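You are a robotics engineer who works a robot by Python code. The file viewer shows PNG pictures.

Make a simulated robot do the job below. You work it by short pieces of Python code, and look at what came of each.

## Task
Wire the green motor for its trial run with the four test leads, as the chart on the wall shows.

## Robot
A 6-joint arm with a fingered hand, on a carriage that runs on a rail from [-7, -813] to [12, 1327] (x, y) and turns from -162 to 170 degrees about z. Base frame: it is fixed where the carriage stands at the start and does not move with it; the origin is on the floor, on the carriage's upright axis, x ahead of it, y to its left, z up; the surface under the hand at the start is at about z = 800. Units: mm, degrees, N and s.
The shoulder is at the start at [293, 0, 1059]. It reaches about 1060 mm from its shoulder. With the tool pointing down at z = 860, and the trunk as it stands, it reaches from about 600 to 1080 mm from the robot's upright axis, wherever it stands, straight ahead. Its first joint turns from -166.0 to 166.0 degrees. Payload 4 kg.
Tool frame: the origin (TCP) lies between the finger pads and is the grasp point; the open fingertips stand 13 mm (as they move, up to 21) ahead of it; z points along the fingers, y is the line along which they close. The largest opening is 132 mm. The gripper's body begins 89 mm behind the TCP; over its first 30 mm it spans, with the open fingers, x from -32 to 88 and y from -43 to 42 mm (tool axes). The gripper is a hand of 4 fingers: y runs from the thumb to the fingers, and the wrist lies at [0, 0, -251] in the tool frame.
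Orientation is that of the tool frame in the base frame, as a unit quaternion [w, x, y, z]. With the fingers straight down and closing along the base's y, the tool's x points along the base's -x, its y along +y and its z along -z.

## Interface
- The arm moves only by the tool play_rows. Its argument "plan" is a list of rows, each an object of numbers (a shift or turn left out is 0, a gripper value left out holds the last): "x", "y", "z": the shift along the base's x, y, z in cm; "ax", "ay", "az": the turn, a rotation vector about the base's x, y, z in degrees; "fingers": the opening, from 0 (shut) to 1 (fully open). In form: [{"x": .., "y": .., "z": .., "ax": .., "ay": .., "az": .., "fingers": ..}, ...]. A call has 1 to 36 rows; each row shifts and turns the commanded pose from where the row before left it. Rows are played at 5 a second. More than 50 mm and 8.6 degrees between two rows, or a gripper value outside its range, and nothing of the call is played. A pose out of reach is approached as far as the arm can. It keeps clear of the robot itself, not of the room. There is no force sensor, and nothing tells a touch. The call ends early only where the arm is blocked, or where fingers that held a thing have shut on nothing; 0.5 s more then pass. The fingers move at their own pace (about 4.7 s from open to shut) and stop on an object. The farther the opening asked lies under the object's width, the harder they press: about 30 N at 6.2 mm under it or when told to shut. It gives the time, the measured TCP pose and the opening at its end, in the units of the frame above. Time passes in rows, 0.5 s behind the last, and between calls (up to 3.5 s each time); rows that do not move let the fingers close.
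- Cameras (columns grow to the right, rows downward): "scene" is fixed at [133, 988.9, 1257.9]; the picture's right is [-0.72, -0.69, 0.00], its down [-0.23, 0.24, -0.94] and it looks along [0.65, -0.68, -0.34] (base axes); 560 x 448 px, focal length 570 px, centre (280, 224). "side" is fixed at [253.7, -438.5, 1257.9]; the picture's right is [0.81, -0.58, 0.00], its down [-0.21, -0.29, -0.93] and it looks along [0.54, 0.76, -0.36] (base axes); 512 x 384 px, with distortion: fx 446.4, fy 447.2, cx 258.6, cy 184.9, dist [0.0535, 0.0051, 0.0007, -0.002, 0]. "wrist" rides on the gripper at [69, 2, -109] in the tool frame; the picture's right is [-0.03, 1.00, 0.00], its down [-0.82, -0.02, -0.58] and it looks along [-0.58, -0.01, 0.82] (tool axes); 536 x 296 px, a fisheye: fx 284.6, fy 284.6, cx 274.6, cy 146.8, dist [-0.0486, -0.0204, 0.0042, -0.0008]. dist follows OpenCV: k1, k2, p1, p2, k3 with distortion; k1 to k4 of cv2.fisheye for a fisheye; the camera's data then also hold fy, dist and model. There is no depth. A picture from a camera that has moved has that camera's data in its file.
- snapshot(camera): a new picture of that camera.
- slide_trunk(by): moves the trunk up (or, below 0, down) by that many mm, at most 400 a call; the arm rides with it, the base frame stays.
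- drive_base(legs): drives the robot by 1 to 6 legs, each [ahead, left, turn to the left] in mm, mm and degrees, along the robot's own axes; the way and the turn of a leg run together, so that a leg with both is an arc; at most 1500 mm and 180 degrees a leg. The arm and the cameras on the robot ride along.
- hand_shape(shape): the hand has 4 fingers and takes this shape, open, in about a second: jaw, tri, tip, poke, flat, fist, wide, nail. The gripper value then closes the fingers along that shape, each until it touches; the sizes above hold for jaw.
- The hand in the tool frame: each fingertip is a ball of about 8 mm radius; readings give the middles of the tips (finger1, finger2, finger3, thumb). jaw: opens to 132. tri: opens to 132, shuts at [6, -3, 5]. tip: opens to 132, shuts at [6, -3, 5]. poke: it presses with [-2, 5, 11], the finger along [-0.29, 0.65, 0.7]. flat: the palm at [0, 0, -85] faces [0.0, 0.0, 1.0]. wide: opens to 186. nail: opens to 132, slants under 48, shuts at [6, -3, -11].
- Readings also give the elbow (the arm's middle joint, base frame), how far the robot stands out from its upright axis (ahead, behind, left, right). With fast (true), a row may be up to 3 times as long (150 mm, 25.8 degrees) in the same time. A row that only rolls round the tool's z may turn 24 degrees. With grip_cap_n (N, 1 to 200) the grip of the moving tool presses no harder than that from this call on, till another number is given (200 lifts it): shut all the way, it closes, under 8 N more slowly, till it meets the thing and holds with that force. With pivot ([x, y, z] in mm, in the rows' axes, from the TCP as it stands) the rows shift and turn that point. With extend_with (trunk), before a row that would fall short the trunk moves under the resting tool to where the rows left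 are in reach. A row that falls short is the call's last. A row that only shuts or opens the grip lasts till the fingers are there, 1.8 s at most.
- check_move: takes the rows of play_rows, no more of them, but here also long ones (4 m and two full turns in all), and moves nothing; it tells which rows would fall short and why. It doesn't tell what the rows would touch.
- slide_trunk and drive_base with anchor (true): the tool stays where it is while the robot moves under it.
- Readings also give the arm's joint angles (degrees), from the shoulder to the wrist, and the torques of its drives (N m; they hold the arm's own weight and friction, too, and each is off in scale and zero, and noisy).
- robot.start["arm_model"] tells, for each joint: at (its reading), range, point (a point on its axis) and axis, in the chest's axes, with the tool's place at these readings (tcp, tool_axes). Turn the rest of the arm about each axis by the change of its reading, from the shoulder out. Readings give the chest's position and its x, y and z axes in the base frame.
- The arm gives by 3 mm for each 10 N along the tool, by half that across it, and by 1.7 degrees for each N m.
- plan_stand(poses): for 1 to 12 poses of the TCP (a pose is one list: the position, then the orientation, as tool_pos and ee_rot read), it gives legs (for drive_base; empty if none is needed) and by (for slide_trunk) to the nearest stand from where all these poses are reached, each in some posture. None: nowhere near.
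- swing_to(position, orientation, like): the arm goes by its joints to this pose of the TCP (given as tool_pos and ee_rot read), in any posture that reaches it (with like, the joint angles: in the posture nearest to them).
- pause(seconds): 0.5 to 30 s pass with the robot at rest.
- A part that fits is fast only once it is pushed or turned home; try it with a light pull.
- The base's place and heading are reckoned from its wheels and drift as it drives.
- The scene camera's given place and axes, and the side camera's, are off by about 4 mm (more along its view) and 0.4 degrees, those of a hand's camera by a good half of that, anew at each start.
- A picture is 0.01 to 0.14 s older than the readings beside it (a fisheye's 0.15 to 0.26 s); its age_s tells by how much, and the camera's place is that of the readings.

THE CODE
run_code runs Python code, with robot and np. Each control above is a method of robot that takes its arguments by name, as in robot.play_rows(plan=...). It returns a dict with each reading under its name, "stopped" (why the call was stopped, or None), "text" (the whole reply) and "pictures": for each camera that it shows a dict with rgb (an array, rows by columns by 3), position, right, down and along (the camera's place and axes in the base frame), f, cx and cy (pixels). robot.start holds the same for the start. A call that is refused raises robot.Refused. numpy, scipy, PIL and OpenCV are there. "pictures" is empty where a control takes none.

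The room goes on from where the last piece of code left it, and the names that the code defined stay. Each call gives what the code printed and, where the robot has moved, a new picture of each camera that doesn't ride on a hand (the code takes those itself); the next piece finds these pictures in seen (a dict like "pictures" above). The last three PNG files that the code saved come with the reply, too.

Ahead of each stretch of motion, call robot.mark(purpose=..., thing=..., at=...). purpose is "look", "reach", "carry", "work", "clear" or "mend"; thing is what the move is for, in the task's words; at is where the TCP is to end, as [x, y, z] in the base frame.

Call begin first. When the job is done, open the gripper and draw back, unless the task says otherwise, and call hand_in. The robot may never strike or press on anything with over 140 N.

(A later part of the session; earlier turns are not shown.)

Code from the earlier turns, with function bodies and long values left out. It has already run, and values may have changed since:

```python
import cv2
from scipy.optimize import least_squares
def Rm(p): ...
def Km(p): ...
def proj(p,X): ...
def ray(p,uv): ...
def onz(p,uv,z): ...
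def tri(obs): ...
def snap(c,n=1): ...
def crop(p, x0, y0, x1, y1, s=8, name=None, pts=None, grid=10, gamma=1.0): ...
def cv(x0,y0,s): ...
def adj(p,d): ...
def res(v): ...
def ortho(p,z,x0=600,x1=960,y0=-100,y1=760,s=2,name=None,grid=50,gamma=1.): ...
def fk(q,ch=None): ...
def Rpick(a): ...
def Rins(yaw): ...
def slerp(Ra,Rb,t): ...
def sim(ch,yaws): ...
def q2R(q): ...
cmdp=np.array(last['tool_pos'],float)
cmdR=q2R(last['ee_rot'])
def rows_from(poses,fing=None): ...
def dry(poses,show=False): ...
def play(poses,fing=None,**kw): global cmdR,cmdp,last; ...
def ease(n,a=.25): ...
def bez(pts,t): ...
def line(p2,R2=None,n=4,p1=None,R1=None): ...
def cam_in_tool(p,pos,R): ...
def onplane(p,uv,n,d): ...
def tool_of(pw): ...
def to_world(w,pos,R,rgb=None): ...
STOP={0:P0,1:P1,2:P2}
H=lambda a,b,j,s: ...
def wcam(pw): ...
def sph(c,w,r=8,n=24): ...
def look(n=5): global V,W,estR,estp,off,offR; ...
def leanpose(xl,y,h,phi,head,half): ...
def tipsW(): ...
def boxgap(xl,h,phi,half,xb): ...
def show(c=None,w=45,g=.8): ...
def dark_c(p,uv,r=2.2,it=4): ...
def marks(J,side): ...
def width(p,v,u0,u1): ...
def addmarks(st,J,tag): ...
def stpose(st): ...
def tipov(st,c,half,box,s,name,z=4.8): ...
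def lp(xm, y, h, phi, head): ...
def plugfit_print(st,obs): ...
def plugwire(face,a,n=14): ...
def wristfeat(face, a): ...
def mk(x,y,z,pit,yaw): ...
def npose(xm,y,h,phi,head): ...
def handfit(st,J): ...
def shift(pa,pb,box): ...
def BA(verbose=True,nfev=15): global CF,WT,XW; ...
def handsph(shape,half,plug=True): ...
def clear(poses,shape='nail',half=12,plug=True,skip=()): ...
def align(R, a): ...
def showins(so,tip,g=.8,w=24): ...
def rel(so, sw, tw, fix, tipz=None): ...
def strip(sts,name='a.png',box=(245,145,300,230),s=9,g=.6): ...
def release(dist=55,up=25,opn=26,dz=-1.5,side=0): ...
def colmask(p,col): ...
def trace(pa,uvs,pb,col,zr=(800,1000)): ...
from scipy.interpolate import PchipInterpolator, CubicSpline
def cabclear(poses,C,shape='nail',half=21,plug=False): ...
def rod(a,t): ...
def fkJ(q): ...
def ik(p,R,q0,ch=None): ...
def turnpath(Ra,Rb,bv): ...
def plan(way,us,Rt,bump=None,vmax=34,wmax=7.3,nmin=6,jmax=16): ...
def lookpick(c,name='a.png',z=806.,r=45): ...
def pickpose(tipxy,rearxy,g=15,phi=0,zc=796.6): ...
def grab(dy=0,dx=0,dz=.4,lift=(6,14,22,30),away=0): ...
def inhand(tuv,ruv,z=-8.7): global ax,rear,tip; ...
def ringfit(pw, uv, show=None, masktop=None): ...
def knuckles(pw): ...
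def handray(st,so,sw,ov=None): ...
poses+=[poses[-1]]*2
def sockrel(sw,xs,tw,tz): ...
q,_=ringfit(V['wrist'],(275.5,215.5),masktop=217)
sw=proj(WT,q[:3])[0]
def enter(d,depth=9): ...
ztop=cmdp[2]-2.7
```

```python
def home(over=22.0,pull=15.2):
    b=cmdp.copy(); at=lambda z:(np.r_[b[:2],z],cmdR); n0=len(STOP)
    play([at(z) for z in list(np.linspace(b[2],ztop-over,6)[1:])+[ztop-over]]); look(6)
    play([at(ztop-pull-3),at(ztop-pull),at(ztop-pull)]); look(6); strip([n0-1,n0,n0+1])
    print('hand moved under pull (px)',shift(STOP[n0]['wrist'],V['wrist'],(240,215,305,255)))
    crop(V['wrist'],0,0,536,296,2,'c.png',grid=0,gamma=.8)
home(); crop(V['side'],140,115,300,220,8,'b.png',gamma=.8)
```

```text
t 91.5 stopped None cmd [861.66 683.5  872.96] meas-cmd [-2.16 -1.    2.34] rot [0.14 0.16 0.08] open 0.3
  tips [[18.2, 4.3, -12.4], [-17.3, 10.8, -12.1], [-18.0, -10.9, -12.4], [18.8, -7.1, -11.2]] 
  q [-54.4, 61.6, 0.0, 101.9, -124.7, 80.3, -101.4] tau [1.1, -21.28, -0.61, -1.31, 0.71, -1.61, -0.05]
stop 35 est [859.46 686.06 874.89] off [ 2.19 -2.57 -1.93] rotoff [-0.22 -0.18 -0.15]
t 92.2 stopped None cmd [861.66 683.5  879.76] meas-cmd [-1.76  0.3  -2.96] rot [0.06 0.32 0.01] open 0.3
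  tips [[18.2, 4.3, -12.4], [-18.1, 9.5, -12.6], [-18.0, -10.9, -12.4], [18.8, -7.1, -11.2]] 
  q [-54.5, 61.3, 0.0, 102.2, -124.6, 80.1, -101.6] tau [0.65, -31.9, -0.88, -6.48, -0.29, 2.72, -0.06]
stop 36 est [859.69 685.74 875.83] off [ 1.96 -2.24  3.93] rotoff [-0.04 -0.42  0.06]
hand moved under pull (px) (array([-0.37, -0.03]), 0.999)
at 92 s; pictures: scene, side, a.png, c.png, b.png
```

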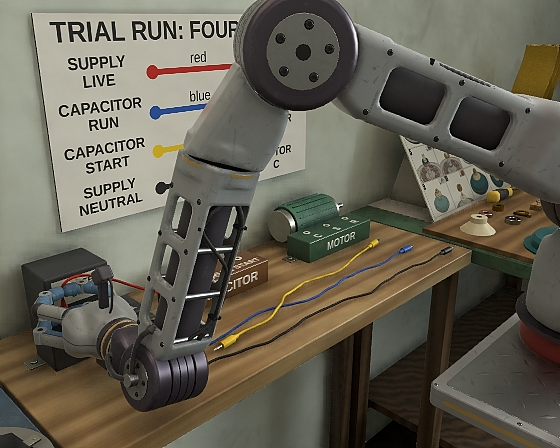

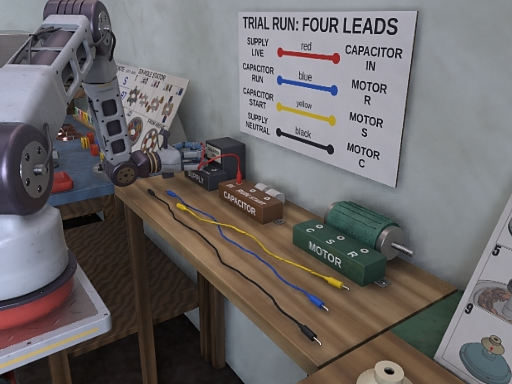

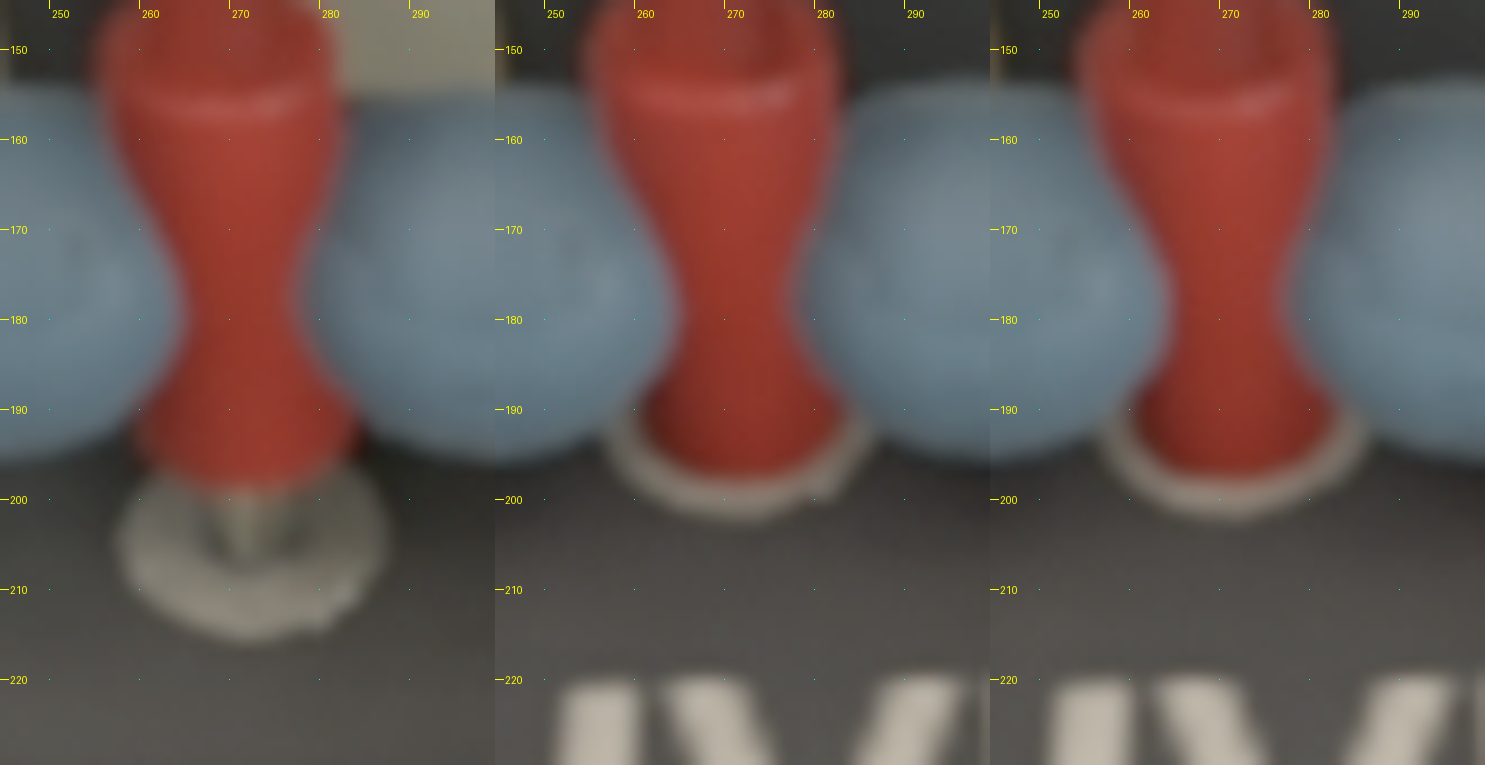

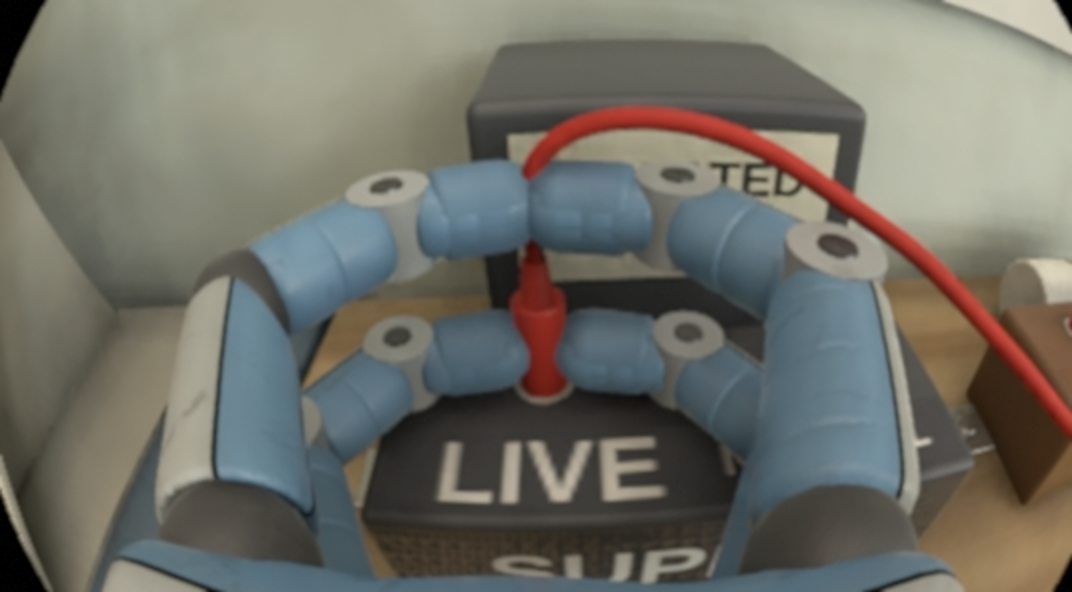

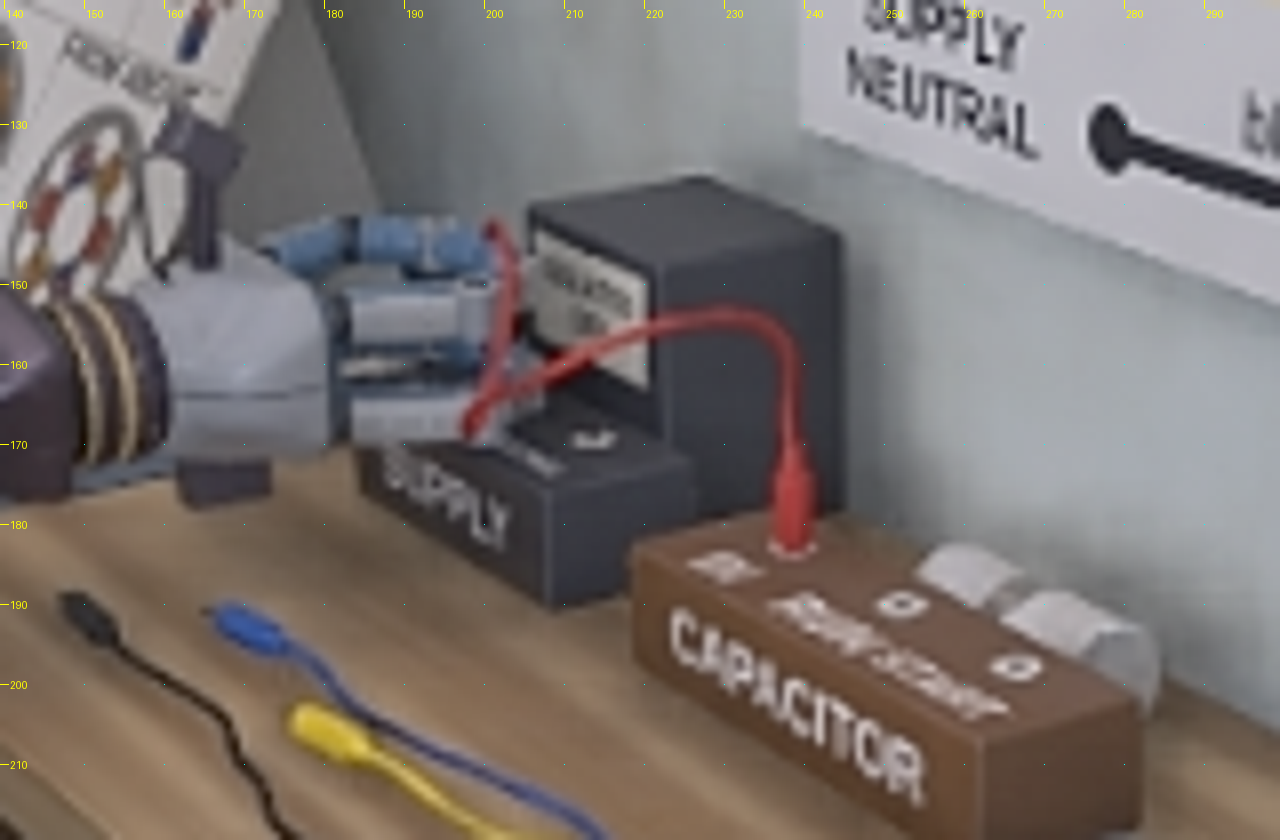

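```python
poses=release(75,20,24,-2,-12); dry(poses); clear(poses,plug=False,half=21)
robot.mark(purpose='clear',thing='red test lead in SUPPLY LIVE',at=poses[-1][0].round().tolist())
play(poses,24/132); look(5)
crop(V['wrist'],0,0,536,296,3,'c.png',grid=0,gamma=.8); crop(V['scene'],20,220,240,410,5,'a.png',gamma=.8,grid=20); crop(V['side'],140,115,300,220,8,'b.png',gamma=.8)
```

```text
rows 10 maxstep mm 17.0 deg 0.0 jstep [2. 1. 2. 1. 1. 1.] margin [102.  57.  38.  39.  32.  70.] end [ -62.   57.  109. -118.   83. -101.]
clear 5.3sup44 5.3sup44 5.3sup44 5.3sup44 6.2sup44 9.8sup40 14.1sup39 22.9sup34 35.0sup34 41.5sup34
t 94.6 stopped None cmd [786.66 695.49 898.15] meas-cmd [-2.16 -0.49 -1.35] rot [ 0.14 -0.    0.08] open 24.7
  tips [[17.9, 19.7, -10.8], [-17.6, 21.5, -11.1], [-17.8, -20.5, -10.3], [18.2, -19.6, -10.6]] 
  q [-62.0, 57.3, 0.0, 109.0, -117.6, 83.5, -100.1] tau [0.04, -26.92, -0.59, -3.98, -0.16, 1.18, -0.05]
stop 37 est [784.75 697.21 898.01] off [ 1.9  -1.73  0.14] rotoff [-0.15 -0.11 -0.12]
at 95 s; pictures: scene, side, c.png, a.png, b.png
```

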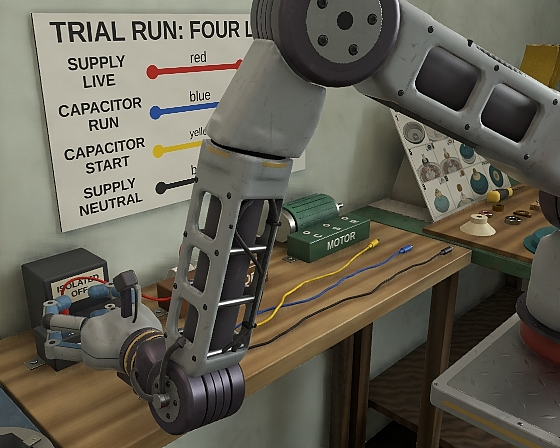

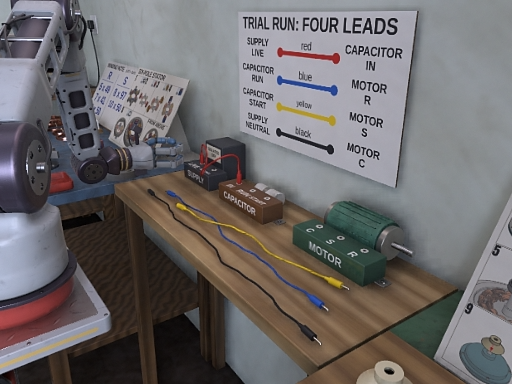

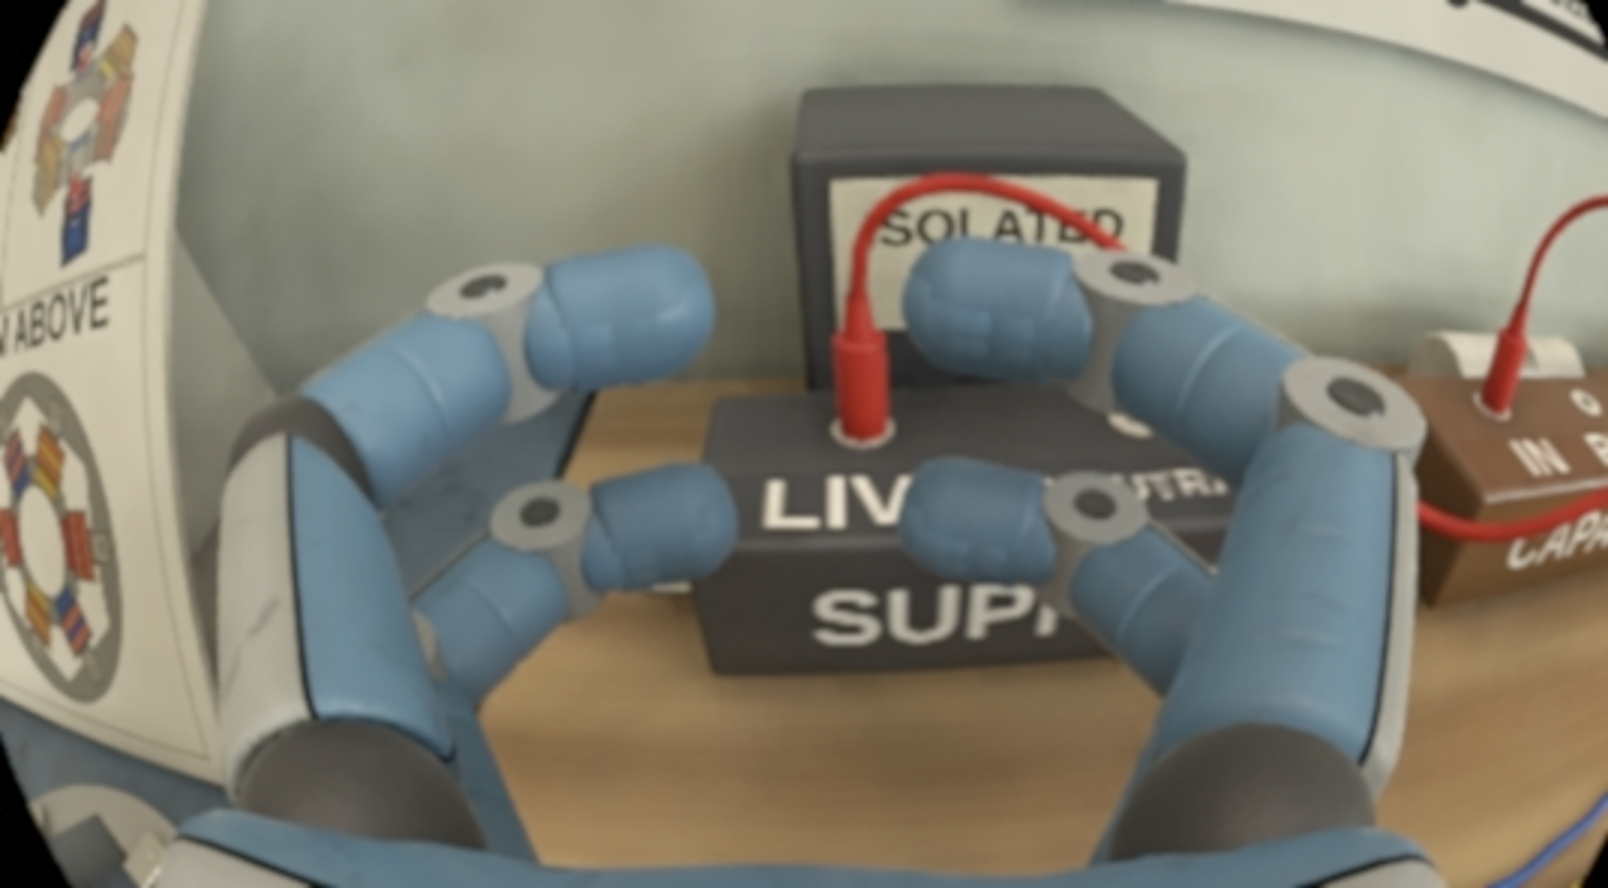

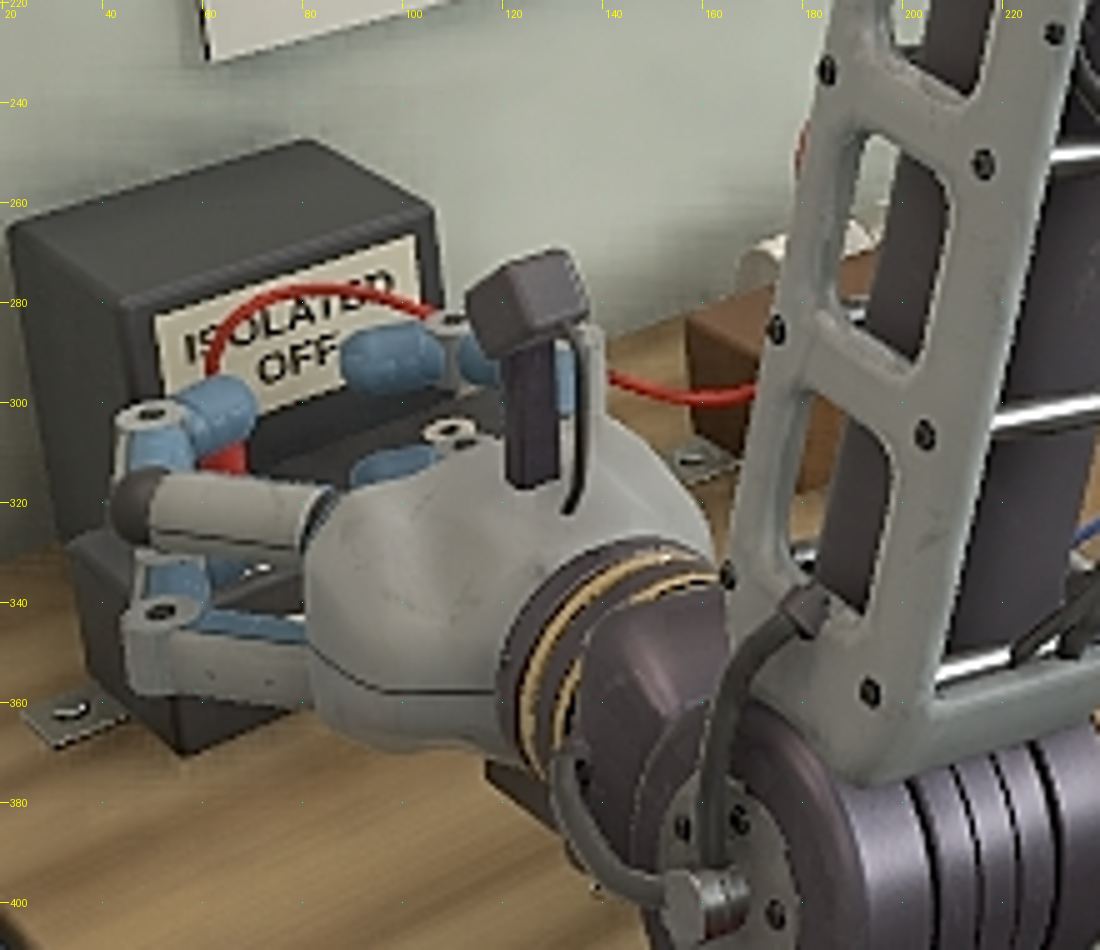

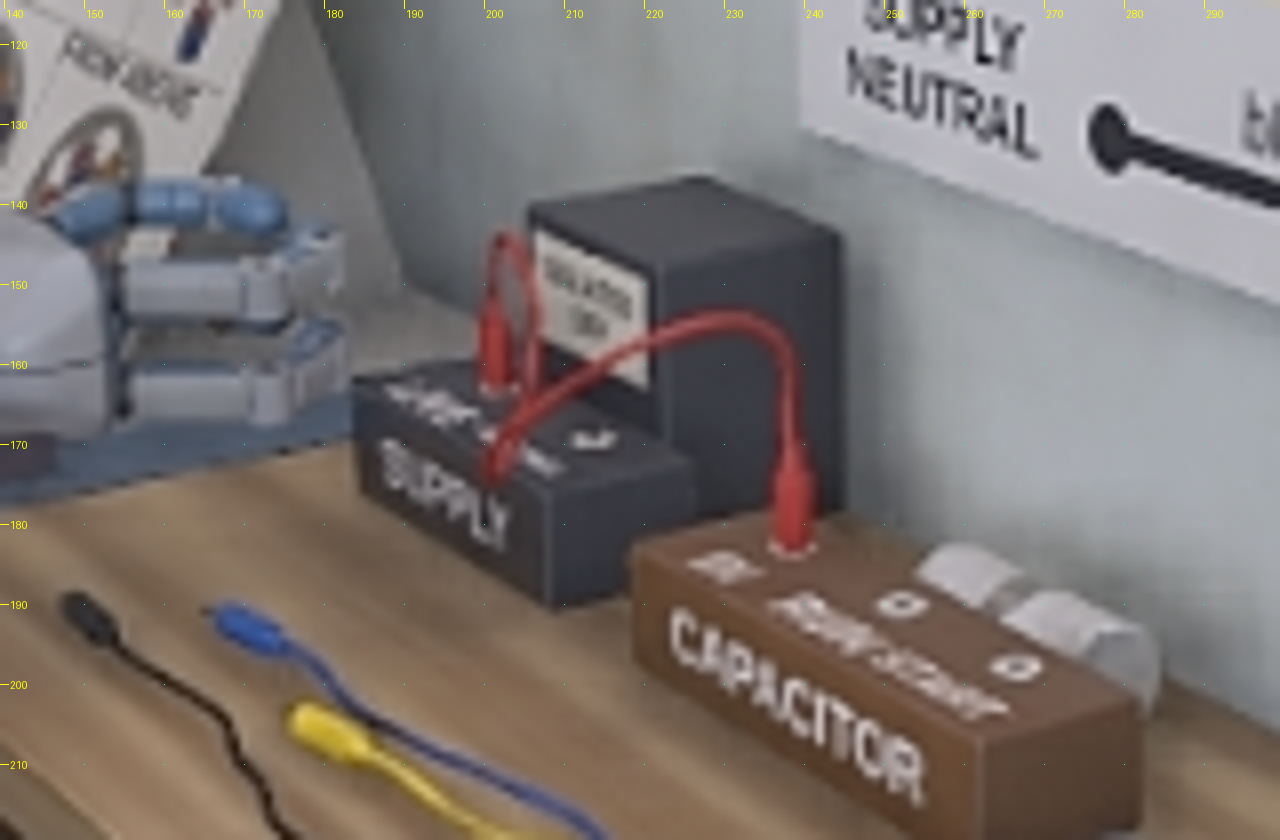

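```python
def fitcord(init,col,views,n=14,show=True,fix=(0,1,-2,-1)):
    # pull a 3D spline onto the cord's colour in the given pictures
    C=np.array(init,float); s=np.r_[0,np.cumsum(np.linalg.norm(np.diff(C,axis=0),axis=1))]; tt=np.linspace(0,s[-1],90); DT=[]
    for p in views:
        m=cv2.resize(colmask(p,col),None,fx=3,fy=3,interpolation=cv2.INTER_LINEAR)>.03
        DT.append((cv2.distanceTransform((~m).astype(np.uint8),cv2.DIST_L2,5)/3).astype(np.float64))
    from scipy.ndimage import map_coordinates
    free=[i for i in range(len(C)) if i not in [f%len(C) for f in fix]]
    def cur(v): D=C.copy(); D[free]=v.reshape(-1,3); return D,CubicSpline(s,D)(tt)
    def f(v):
        D,X=cur(v); r=[]
        for p,dt in zip(views,DT):
            U=proj(p,X); ok=(U[:,0]>0)&(U[:,0]<p['rgb'].shape[1]-1)&(U[:,1]>0)&(U[:,1]<p['rgb'].shape[0]-1)
            d=map_coordinates(dt,(U*3+1).T[::-1],order=1,mode='nearest'); r.append(np.where(ok,np.sqrt(np.log1p((d/2)**2)),.7))
        return np.concatenate(r+[.6*np.diff(X,2,axis=0).ravel(),.02*(D-C).ravel(),np.clip(802-X[:,2],0,None)])
    D,X=cur(least_squares(f,C[free].ravel(),diff_step=3e-4,max_nfev=60).x); print(np.round(D).astype(int).tolist(),'length',round(np.linalg.norm(np.diff(X,axis=0),axis=1).sum())); return D,X
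RED,X=fitcord([(850,682,845),(850,682,880),(846,665,912),(833,620,898),(810,575,865),(785,530,850),(775,495,862),(795,478,898),(830,478,915),(848,480,882),(848,480,845)],'red',[CF['scene'],CF['side'],W])
crop(V['wrist'],230,30,536,230,4,'c.png',grid=0,gamma=.8,pts=proj(W,X[::2])); crop(V['scene'],20,220,240,340,5,'a.png',gamma=.8,grid=20,pts=proj(CF['scene'],X[::2])); crop(V['side'],180,130,260,200,8,'b.png',gamma=.8,pts=proj(CF['side'],X[::2]))
Rt=Rpick(92); e=np.array([713.5,591,830])
poses=plan([(745,680,905),e+[2,15,55],e],[.45,1,1],Rt); poses+=[poses[-1]]*2
clear(poses,plug=False,half=20); cabclear(poses+[(e-[0,0,33],Rt)],RED); rows=dry(poses); print(robot.check_move(plan=rows)['text'])
```

```text
[[850, 682, 845], [850, 682, 880], [851, 679, 903], [842, 640, 900], [781, 562, 863], [777, 558, 865], [783, 566, 866], [791, 559, 879], [823, 513, 907], [848, 480, 882], [848, 480, 845]] length 409
bump -0.3
clear 43.3sup34 48.5sup34 55.8sup34 63.6sup34 71.3sup51 72.3tab39 73.1tab39 74.3tab39 75.6tab39 77.2tab39 79.1tab39 81.4tab39 84.0tab39 86.7tab39 88.2sup56 84.2sup22 78.8sup22 72.4sup22 56.0sup22 41.1tab0 32.5tab0 32.5tab0 32.5tab0
cord [62, 67, 73, 78, 83, 88, 91, 93, 93, 91, 88, 84, 78, 73, 66, 60, 53, 42, 20, 10, 6, 6, 6, 10]
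rows 23 maxstep mm 29.6 deg 7.1 jstep [ 3.  2.  2. 10.  5.  7.] margin [100.  61.  38.  46.  32.  29.] end [ -39.   38.  107.    0.   35. -143.]
every row is in reach
fingertips at the last pose, as now bent (base frame): [[692.0, 572.0, 840.0], [690.0, 608.0, 840.0], [731.0, 609.0, 840.0], [732.0, 573.0, 840.0]]
at 95 s; pictures: scene, side, c.png, a.png, b.png
```

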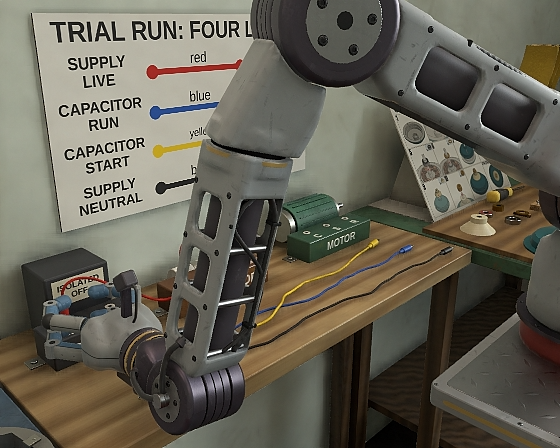

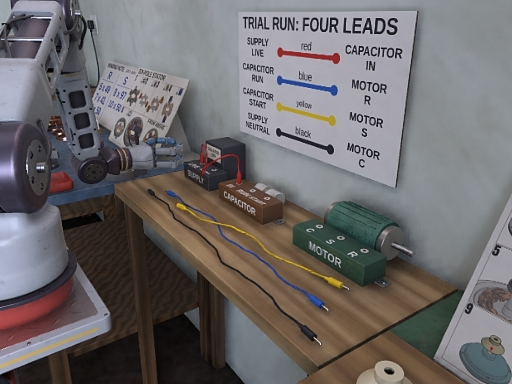

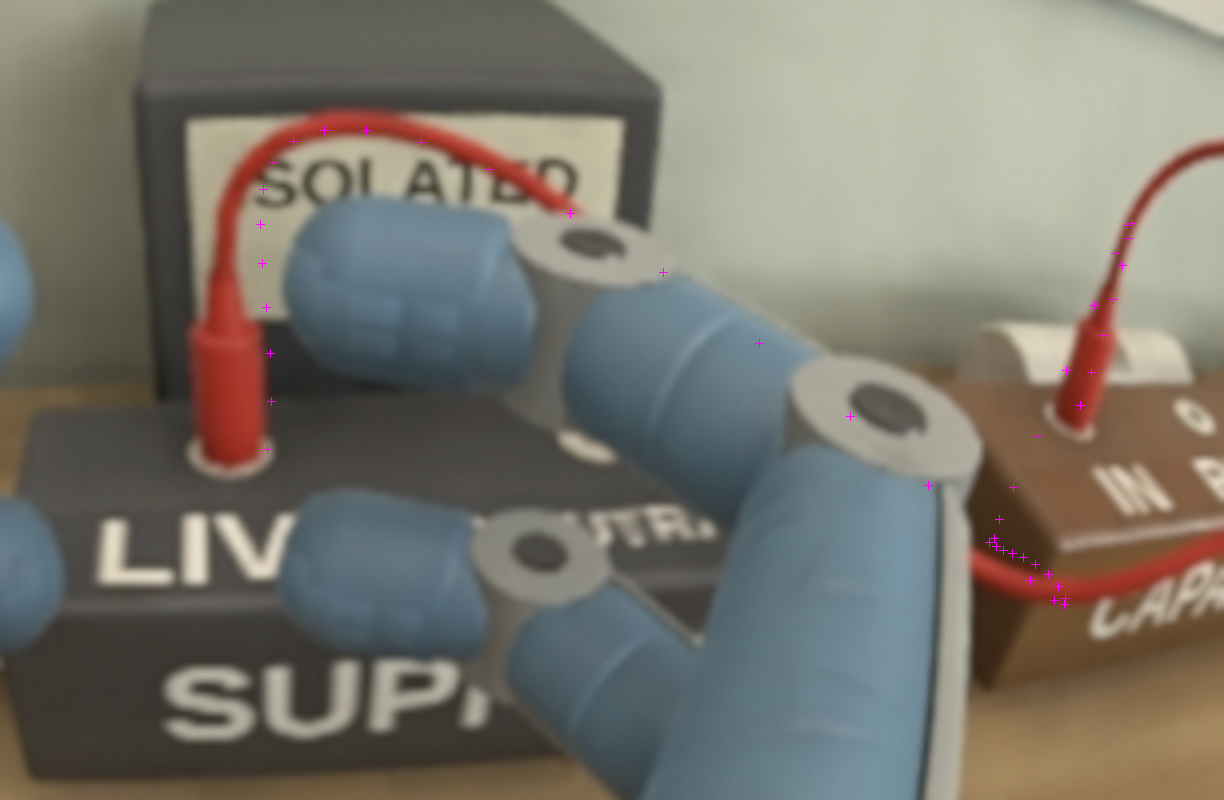

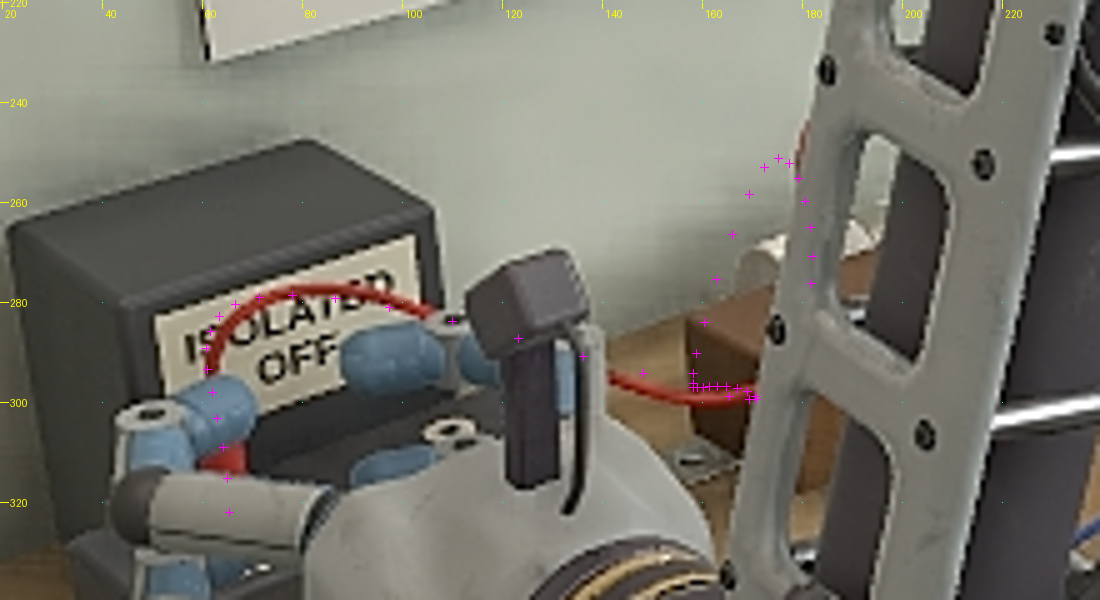

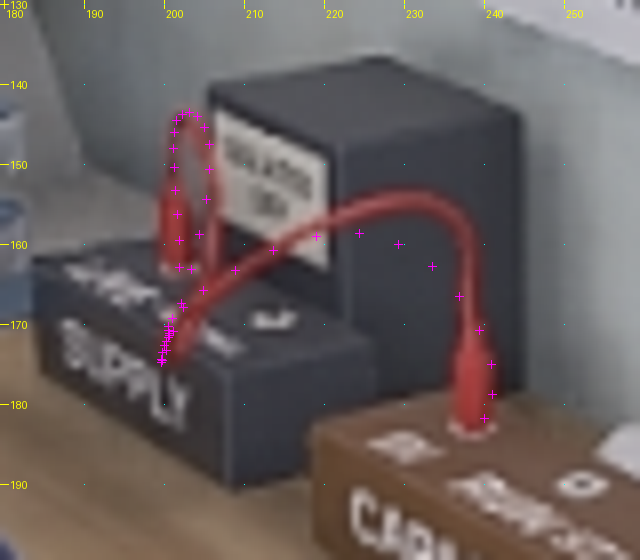

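```python
robot.mark(purpose='reach',thing='blue test lead, left plug',at=[712,591,797])
play(poses,{5:20/132},grip_cap_n=5); look(6)
lookpick([712,600]); crop(V['wrist'],0,0,536,296,2,'c.png',grid=0); crop(V['scene'],20,220,260,410,5,'b.png',gamma=.8,grid=20)
```

```text
t 99.2 stopped None cmd [713.5 591.  830. ] meas-cmd [-4.   1.2 -2.3] rot [ 0.16 -0.16 -0.38] open 19.5
  tips [[18.5, 17.6, -11.4], [-18.7, 18.0, -11.4], [-18.7, -17.4, -11.0], [17.9, -17.5, -11.2]] 
  q [-39.8, 38.1, 0.0, 107.6, 0.2, 34.1, -142.2] tau [-0.44, -24.98, -0.8, -6.31, 0.01, -0.03, 0.03]
stop 38 est [709.66 594.01 827.04] off [ 3.84 -3.01  2.96] rotoff [-0.19 -0.    0.25]
ortho: x= 757 -Y/10, y= 660 -X/10
at 99 s; pictures: scene, side, a.png, c.png, b.png
```

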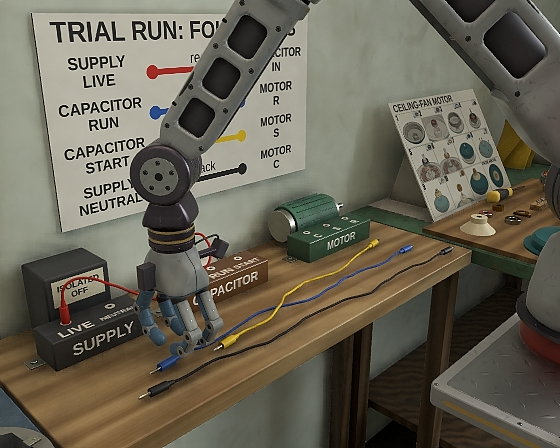

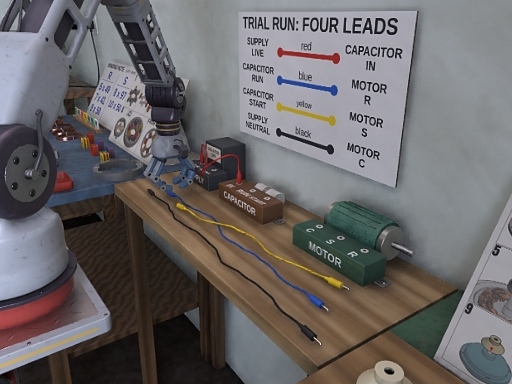

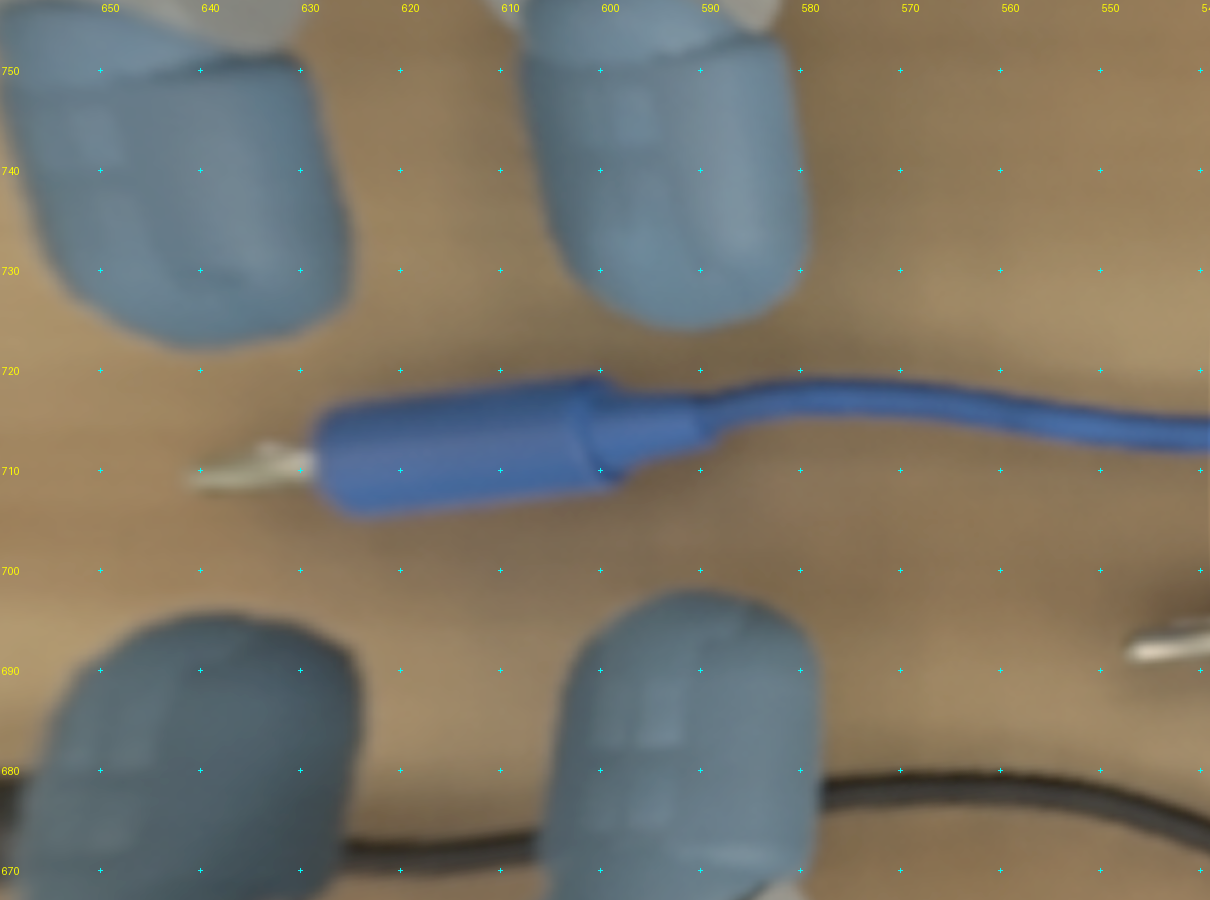

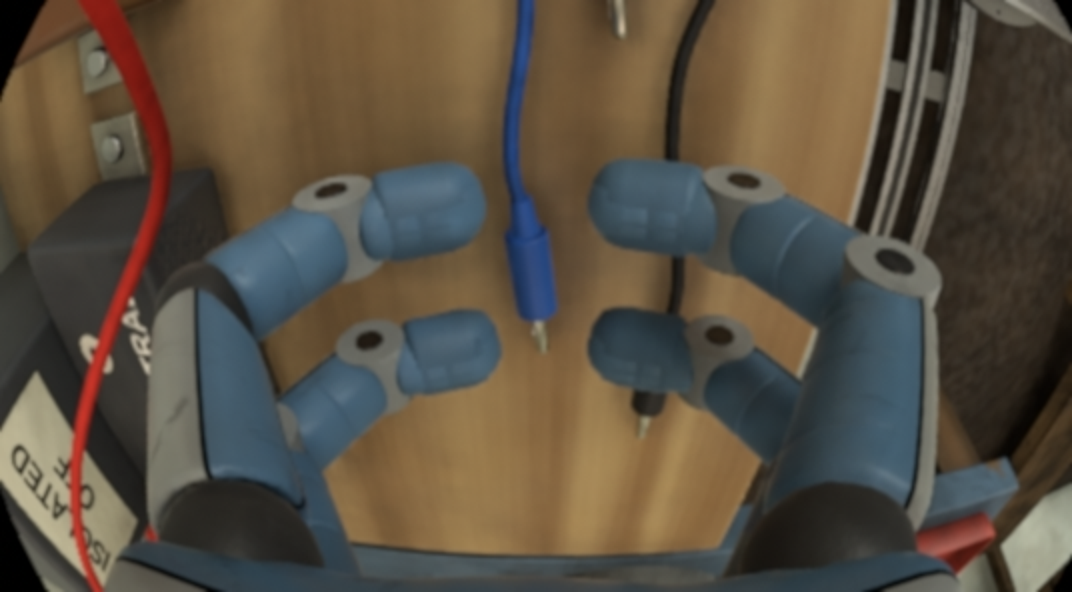

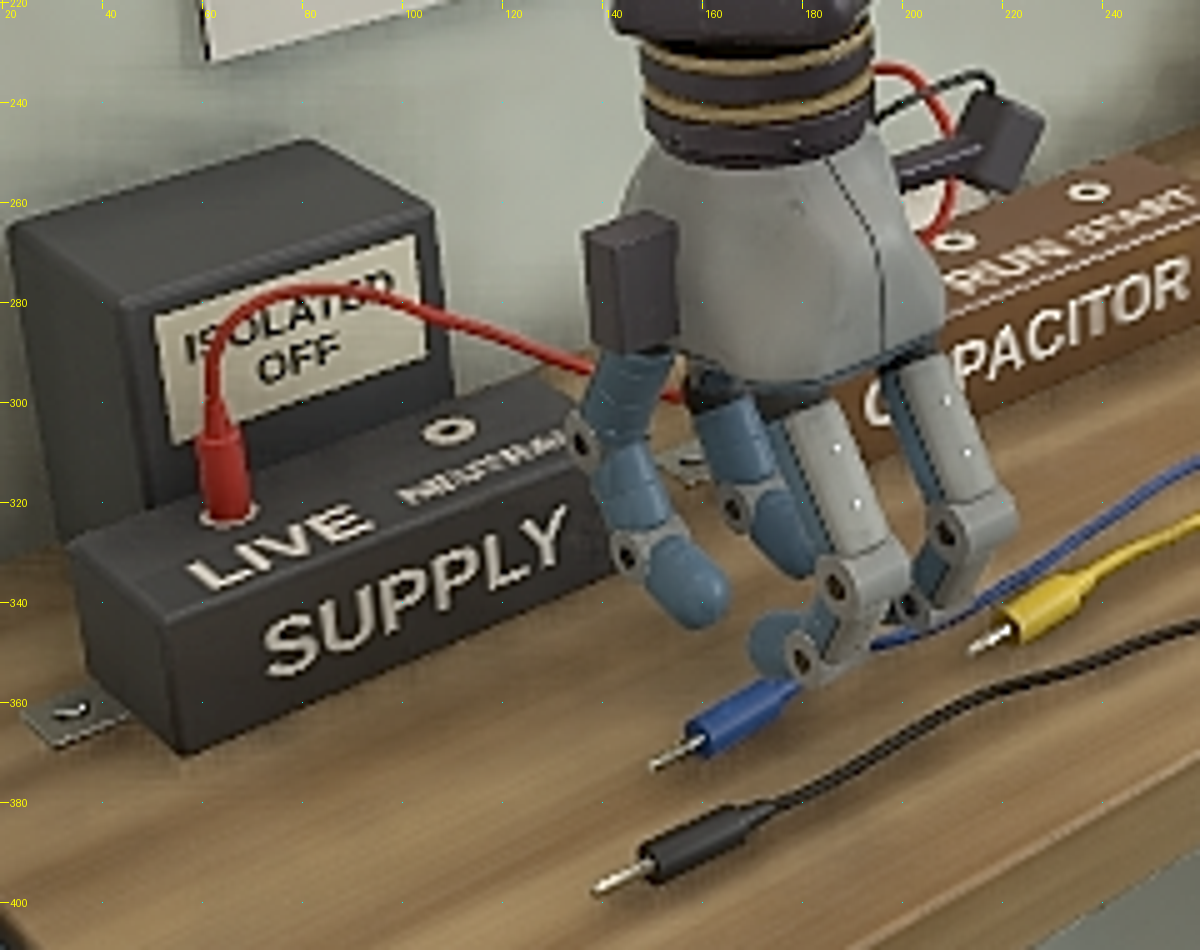

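```python
import inspect
from PIL import Image
for c,nm in (('scene','a.png'),('side','b.png'),('wrist','c.png')):
    p=snap(c,5)
    im=Image.fromarray(np.clip(p['rgb'],0,255).astype(np.uint8)); im=im.resize((im.width*2,im.height*2),Image.LANCZOS); im.save(nm)
```

```text
at 99 s; pictures: a.png, b.png, c.png
```

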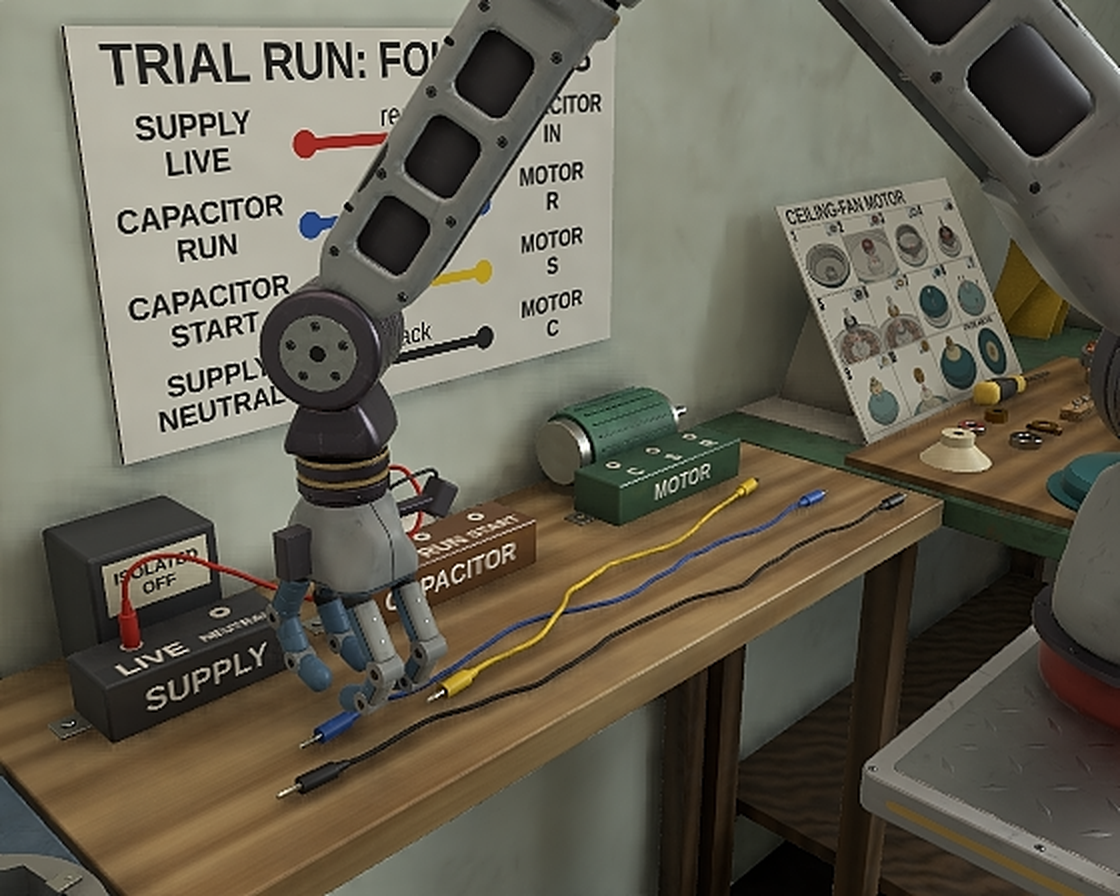

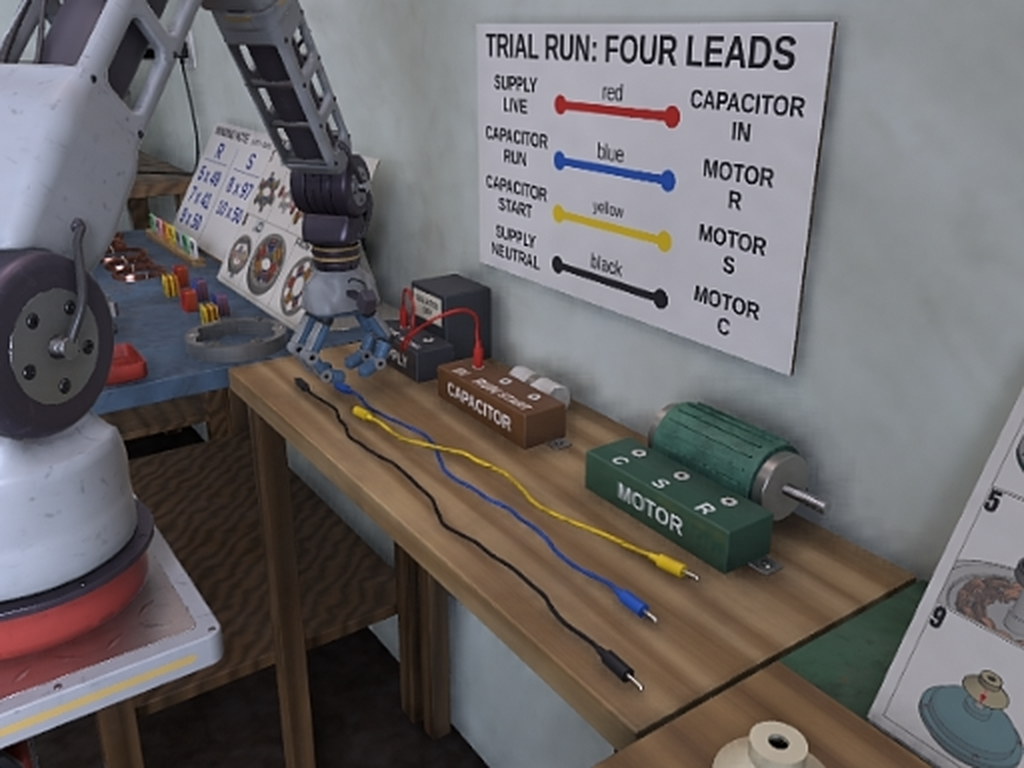

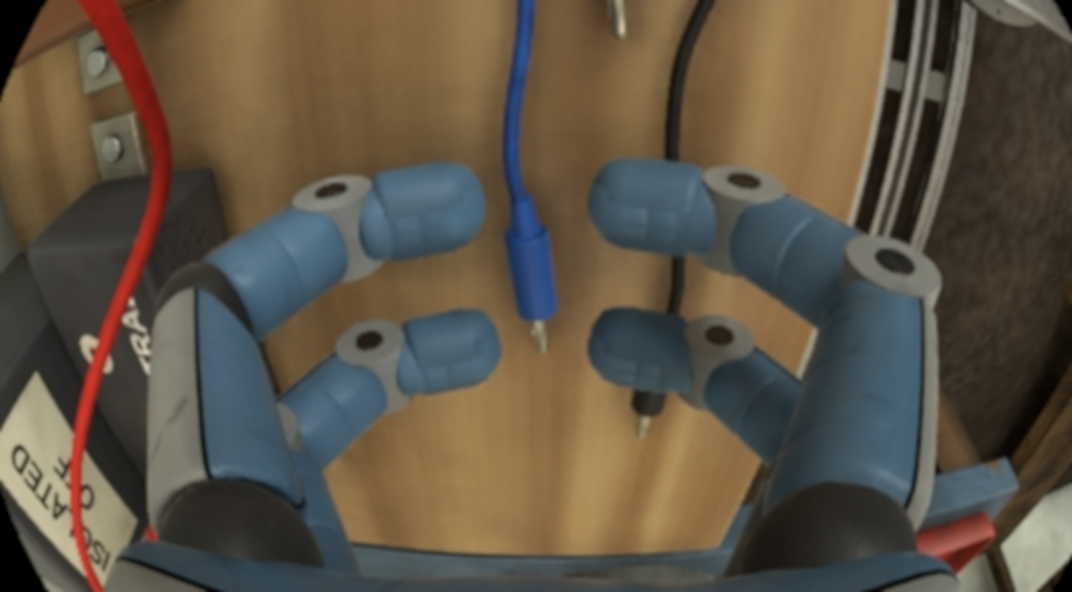

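```python
p,R=pickpose((709.5,641.5),(714,600),15); print(p)
poses=plan([p+[0,0,16],p],[1,1],R,0,vmax=9); dry(poses); clear(poses,plug=False)
```

```text
len 41.743262929483606 head 96.1886159632416 tcp [714.78 592.76 796.6 ]
[718.63 589.76 796.6 ]
rows 7 maxstep mm 7.1 deg 1.7 jstep [1. 1. 1. 0. 1. 2.] margin [124.  76.  39. 164.  80.  25.] end [ -39.   42.  106.   -0.   32. -147.]
clear 30.8tab51 26.3tab51 19.7tab51 12.7tab51 5.9tab51 0.9tab51 -1.0tab51
at 99 s; pictures: none, as the robot has not moved
```

```python
robot.mark(purpose='reach',thing='left plug of the blue test lead',at=[float(v) for v in p])
play(poses+[poses[-1]]*2); look(6); show()
```

```text
t 101.3 stopped None cmd [718.63 589.76 796.6 ] meas-cmd [-2.23  0.54  0.4 ] rot [-0.13 -0.02 -0.27] open 20.0
  tips [[18.5, 17.6, -11.4], [-18.7, 18.0, -11.4], [-18.7, -17.4, -11.0], [17.9, -17.5, -11.2]] 
  q [-39.3, 41.9, 0.0, 106.5, -0.5, 31.7, -146.7] tau [-0.63, -24.0, -0.23, -5.08, 0.09, 0.1, -0.07]
stop 39 est [716.65 591.72 796.54] off [ 1.97 -1.97  0.06] rotoff [0.02 0.   0.17]
at 101 s; pictures: scene, side, a.png, b.png, c.png
```

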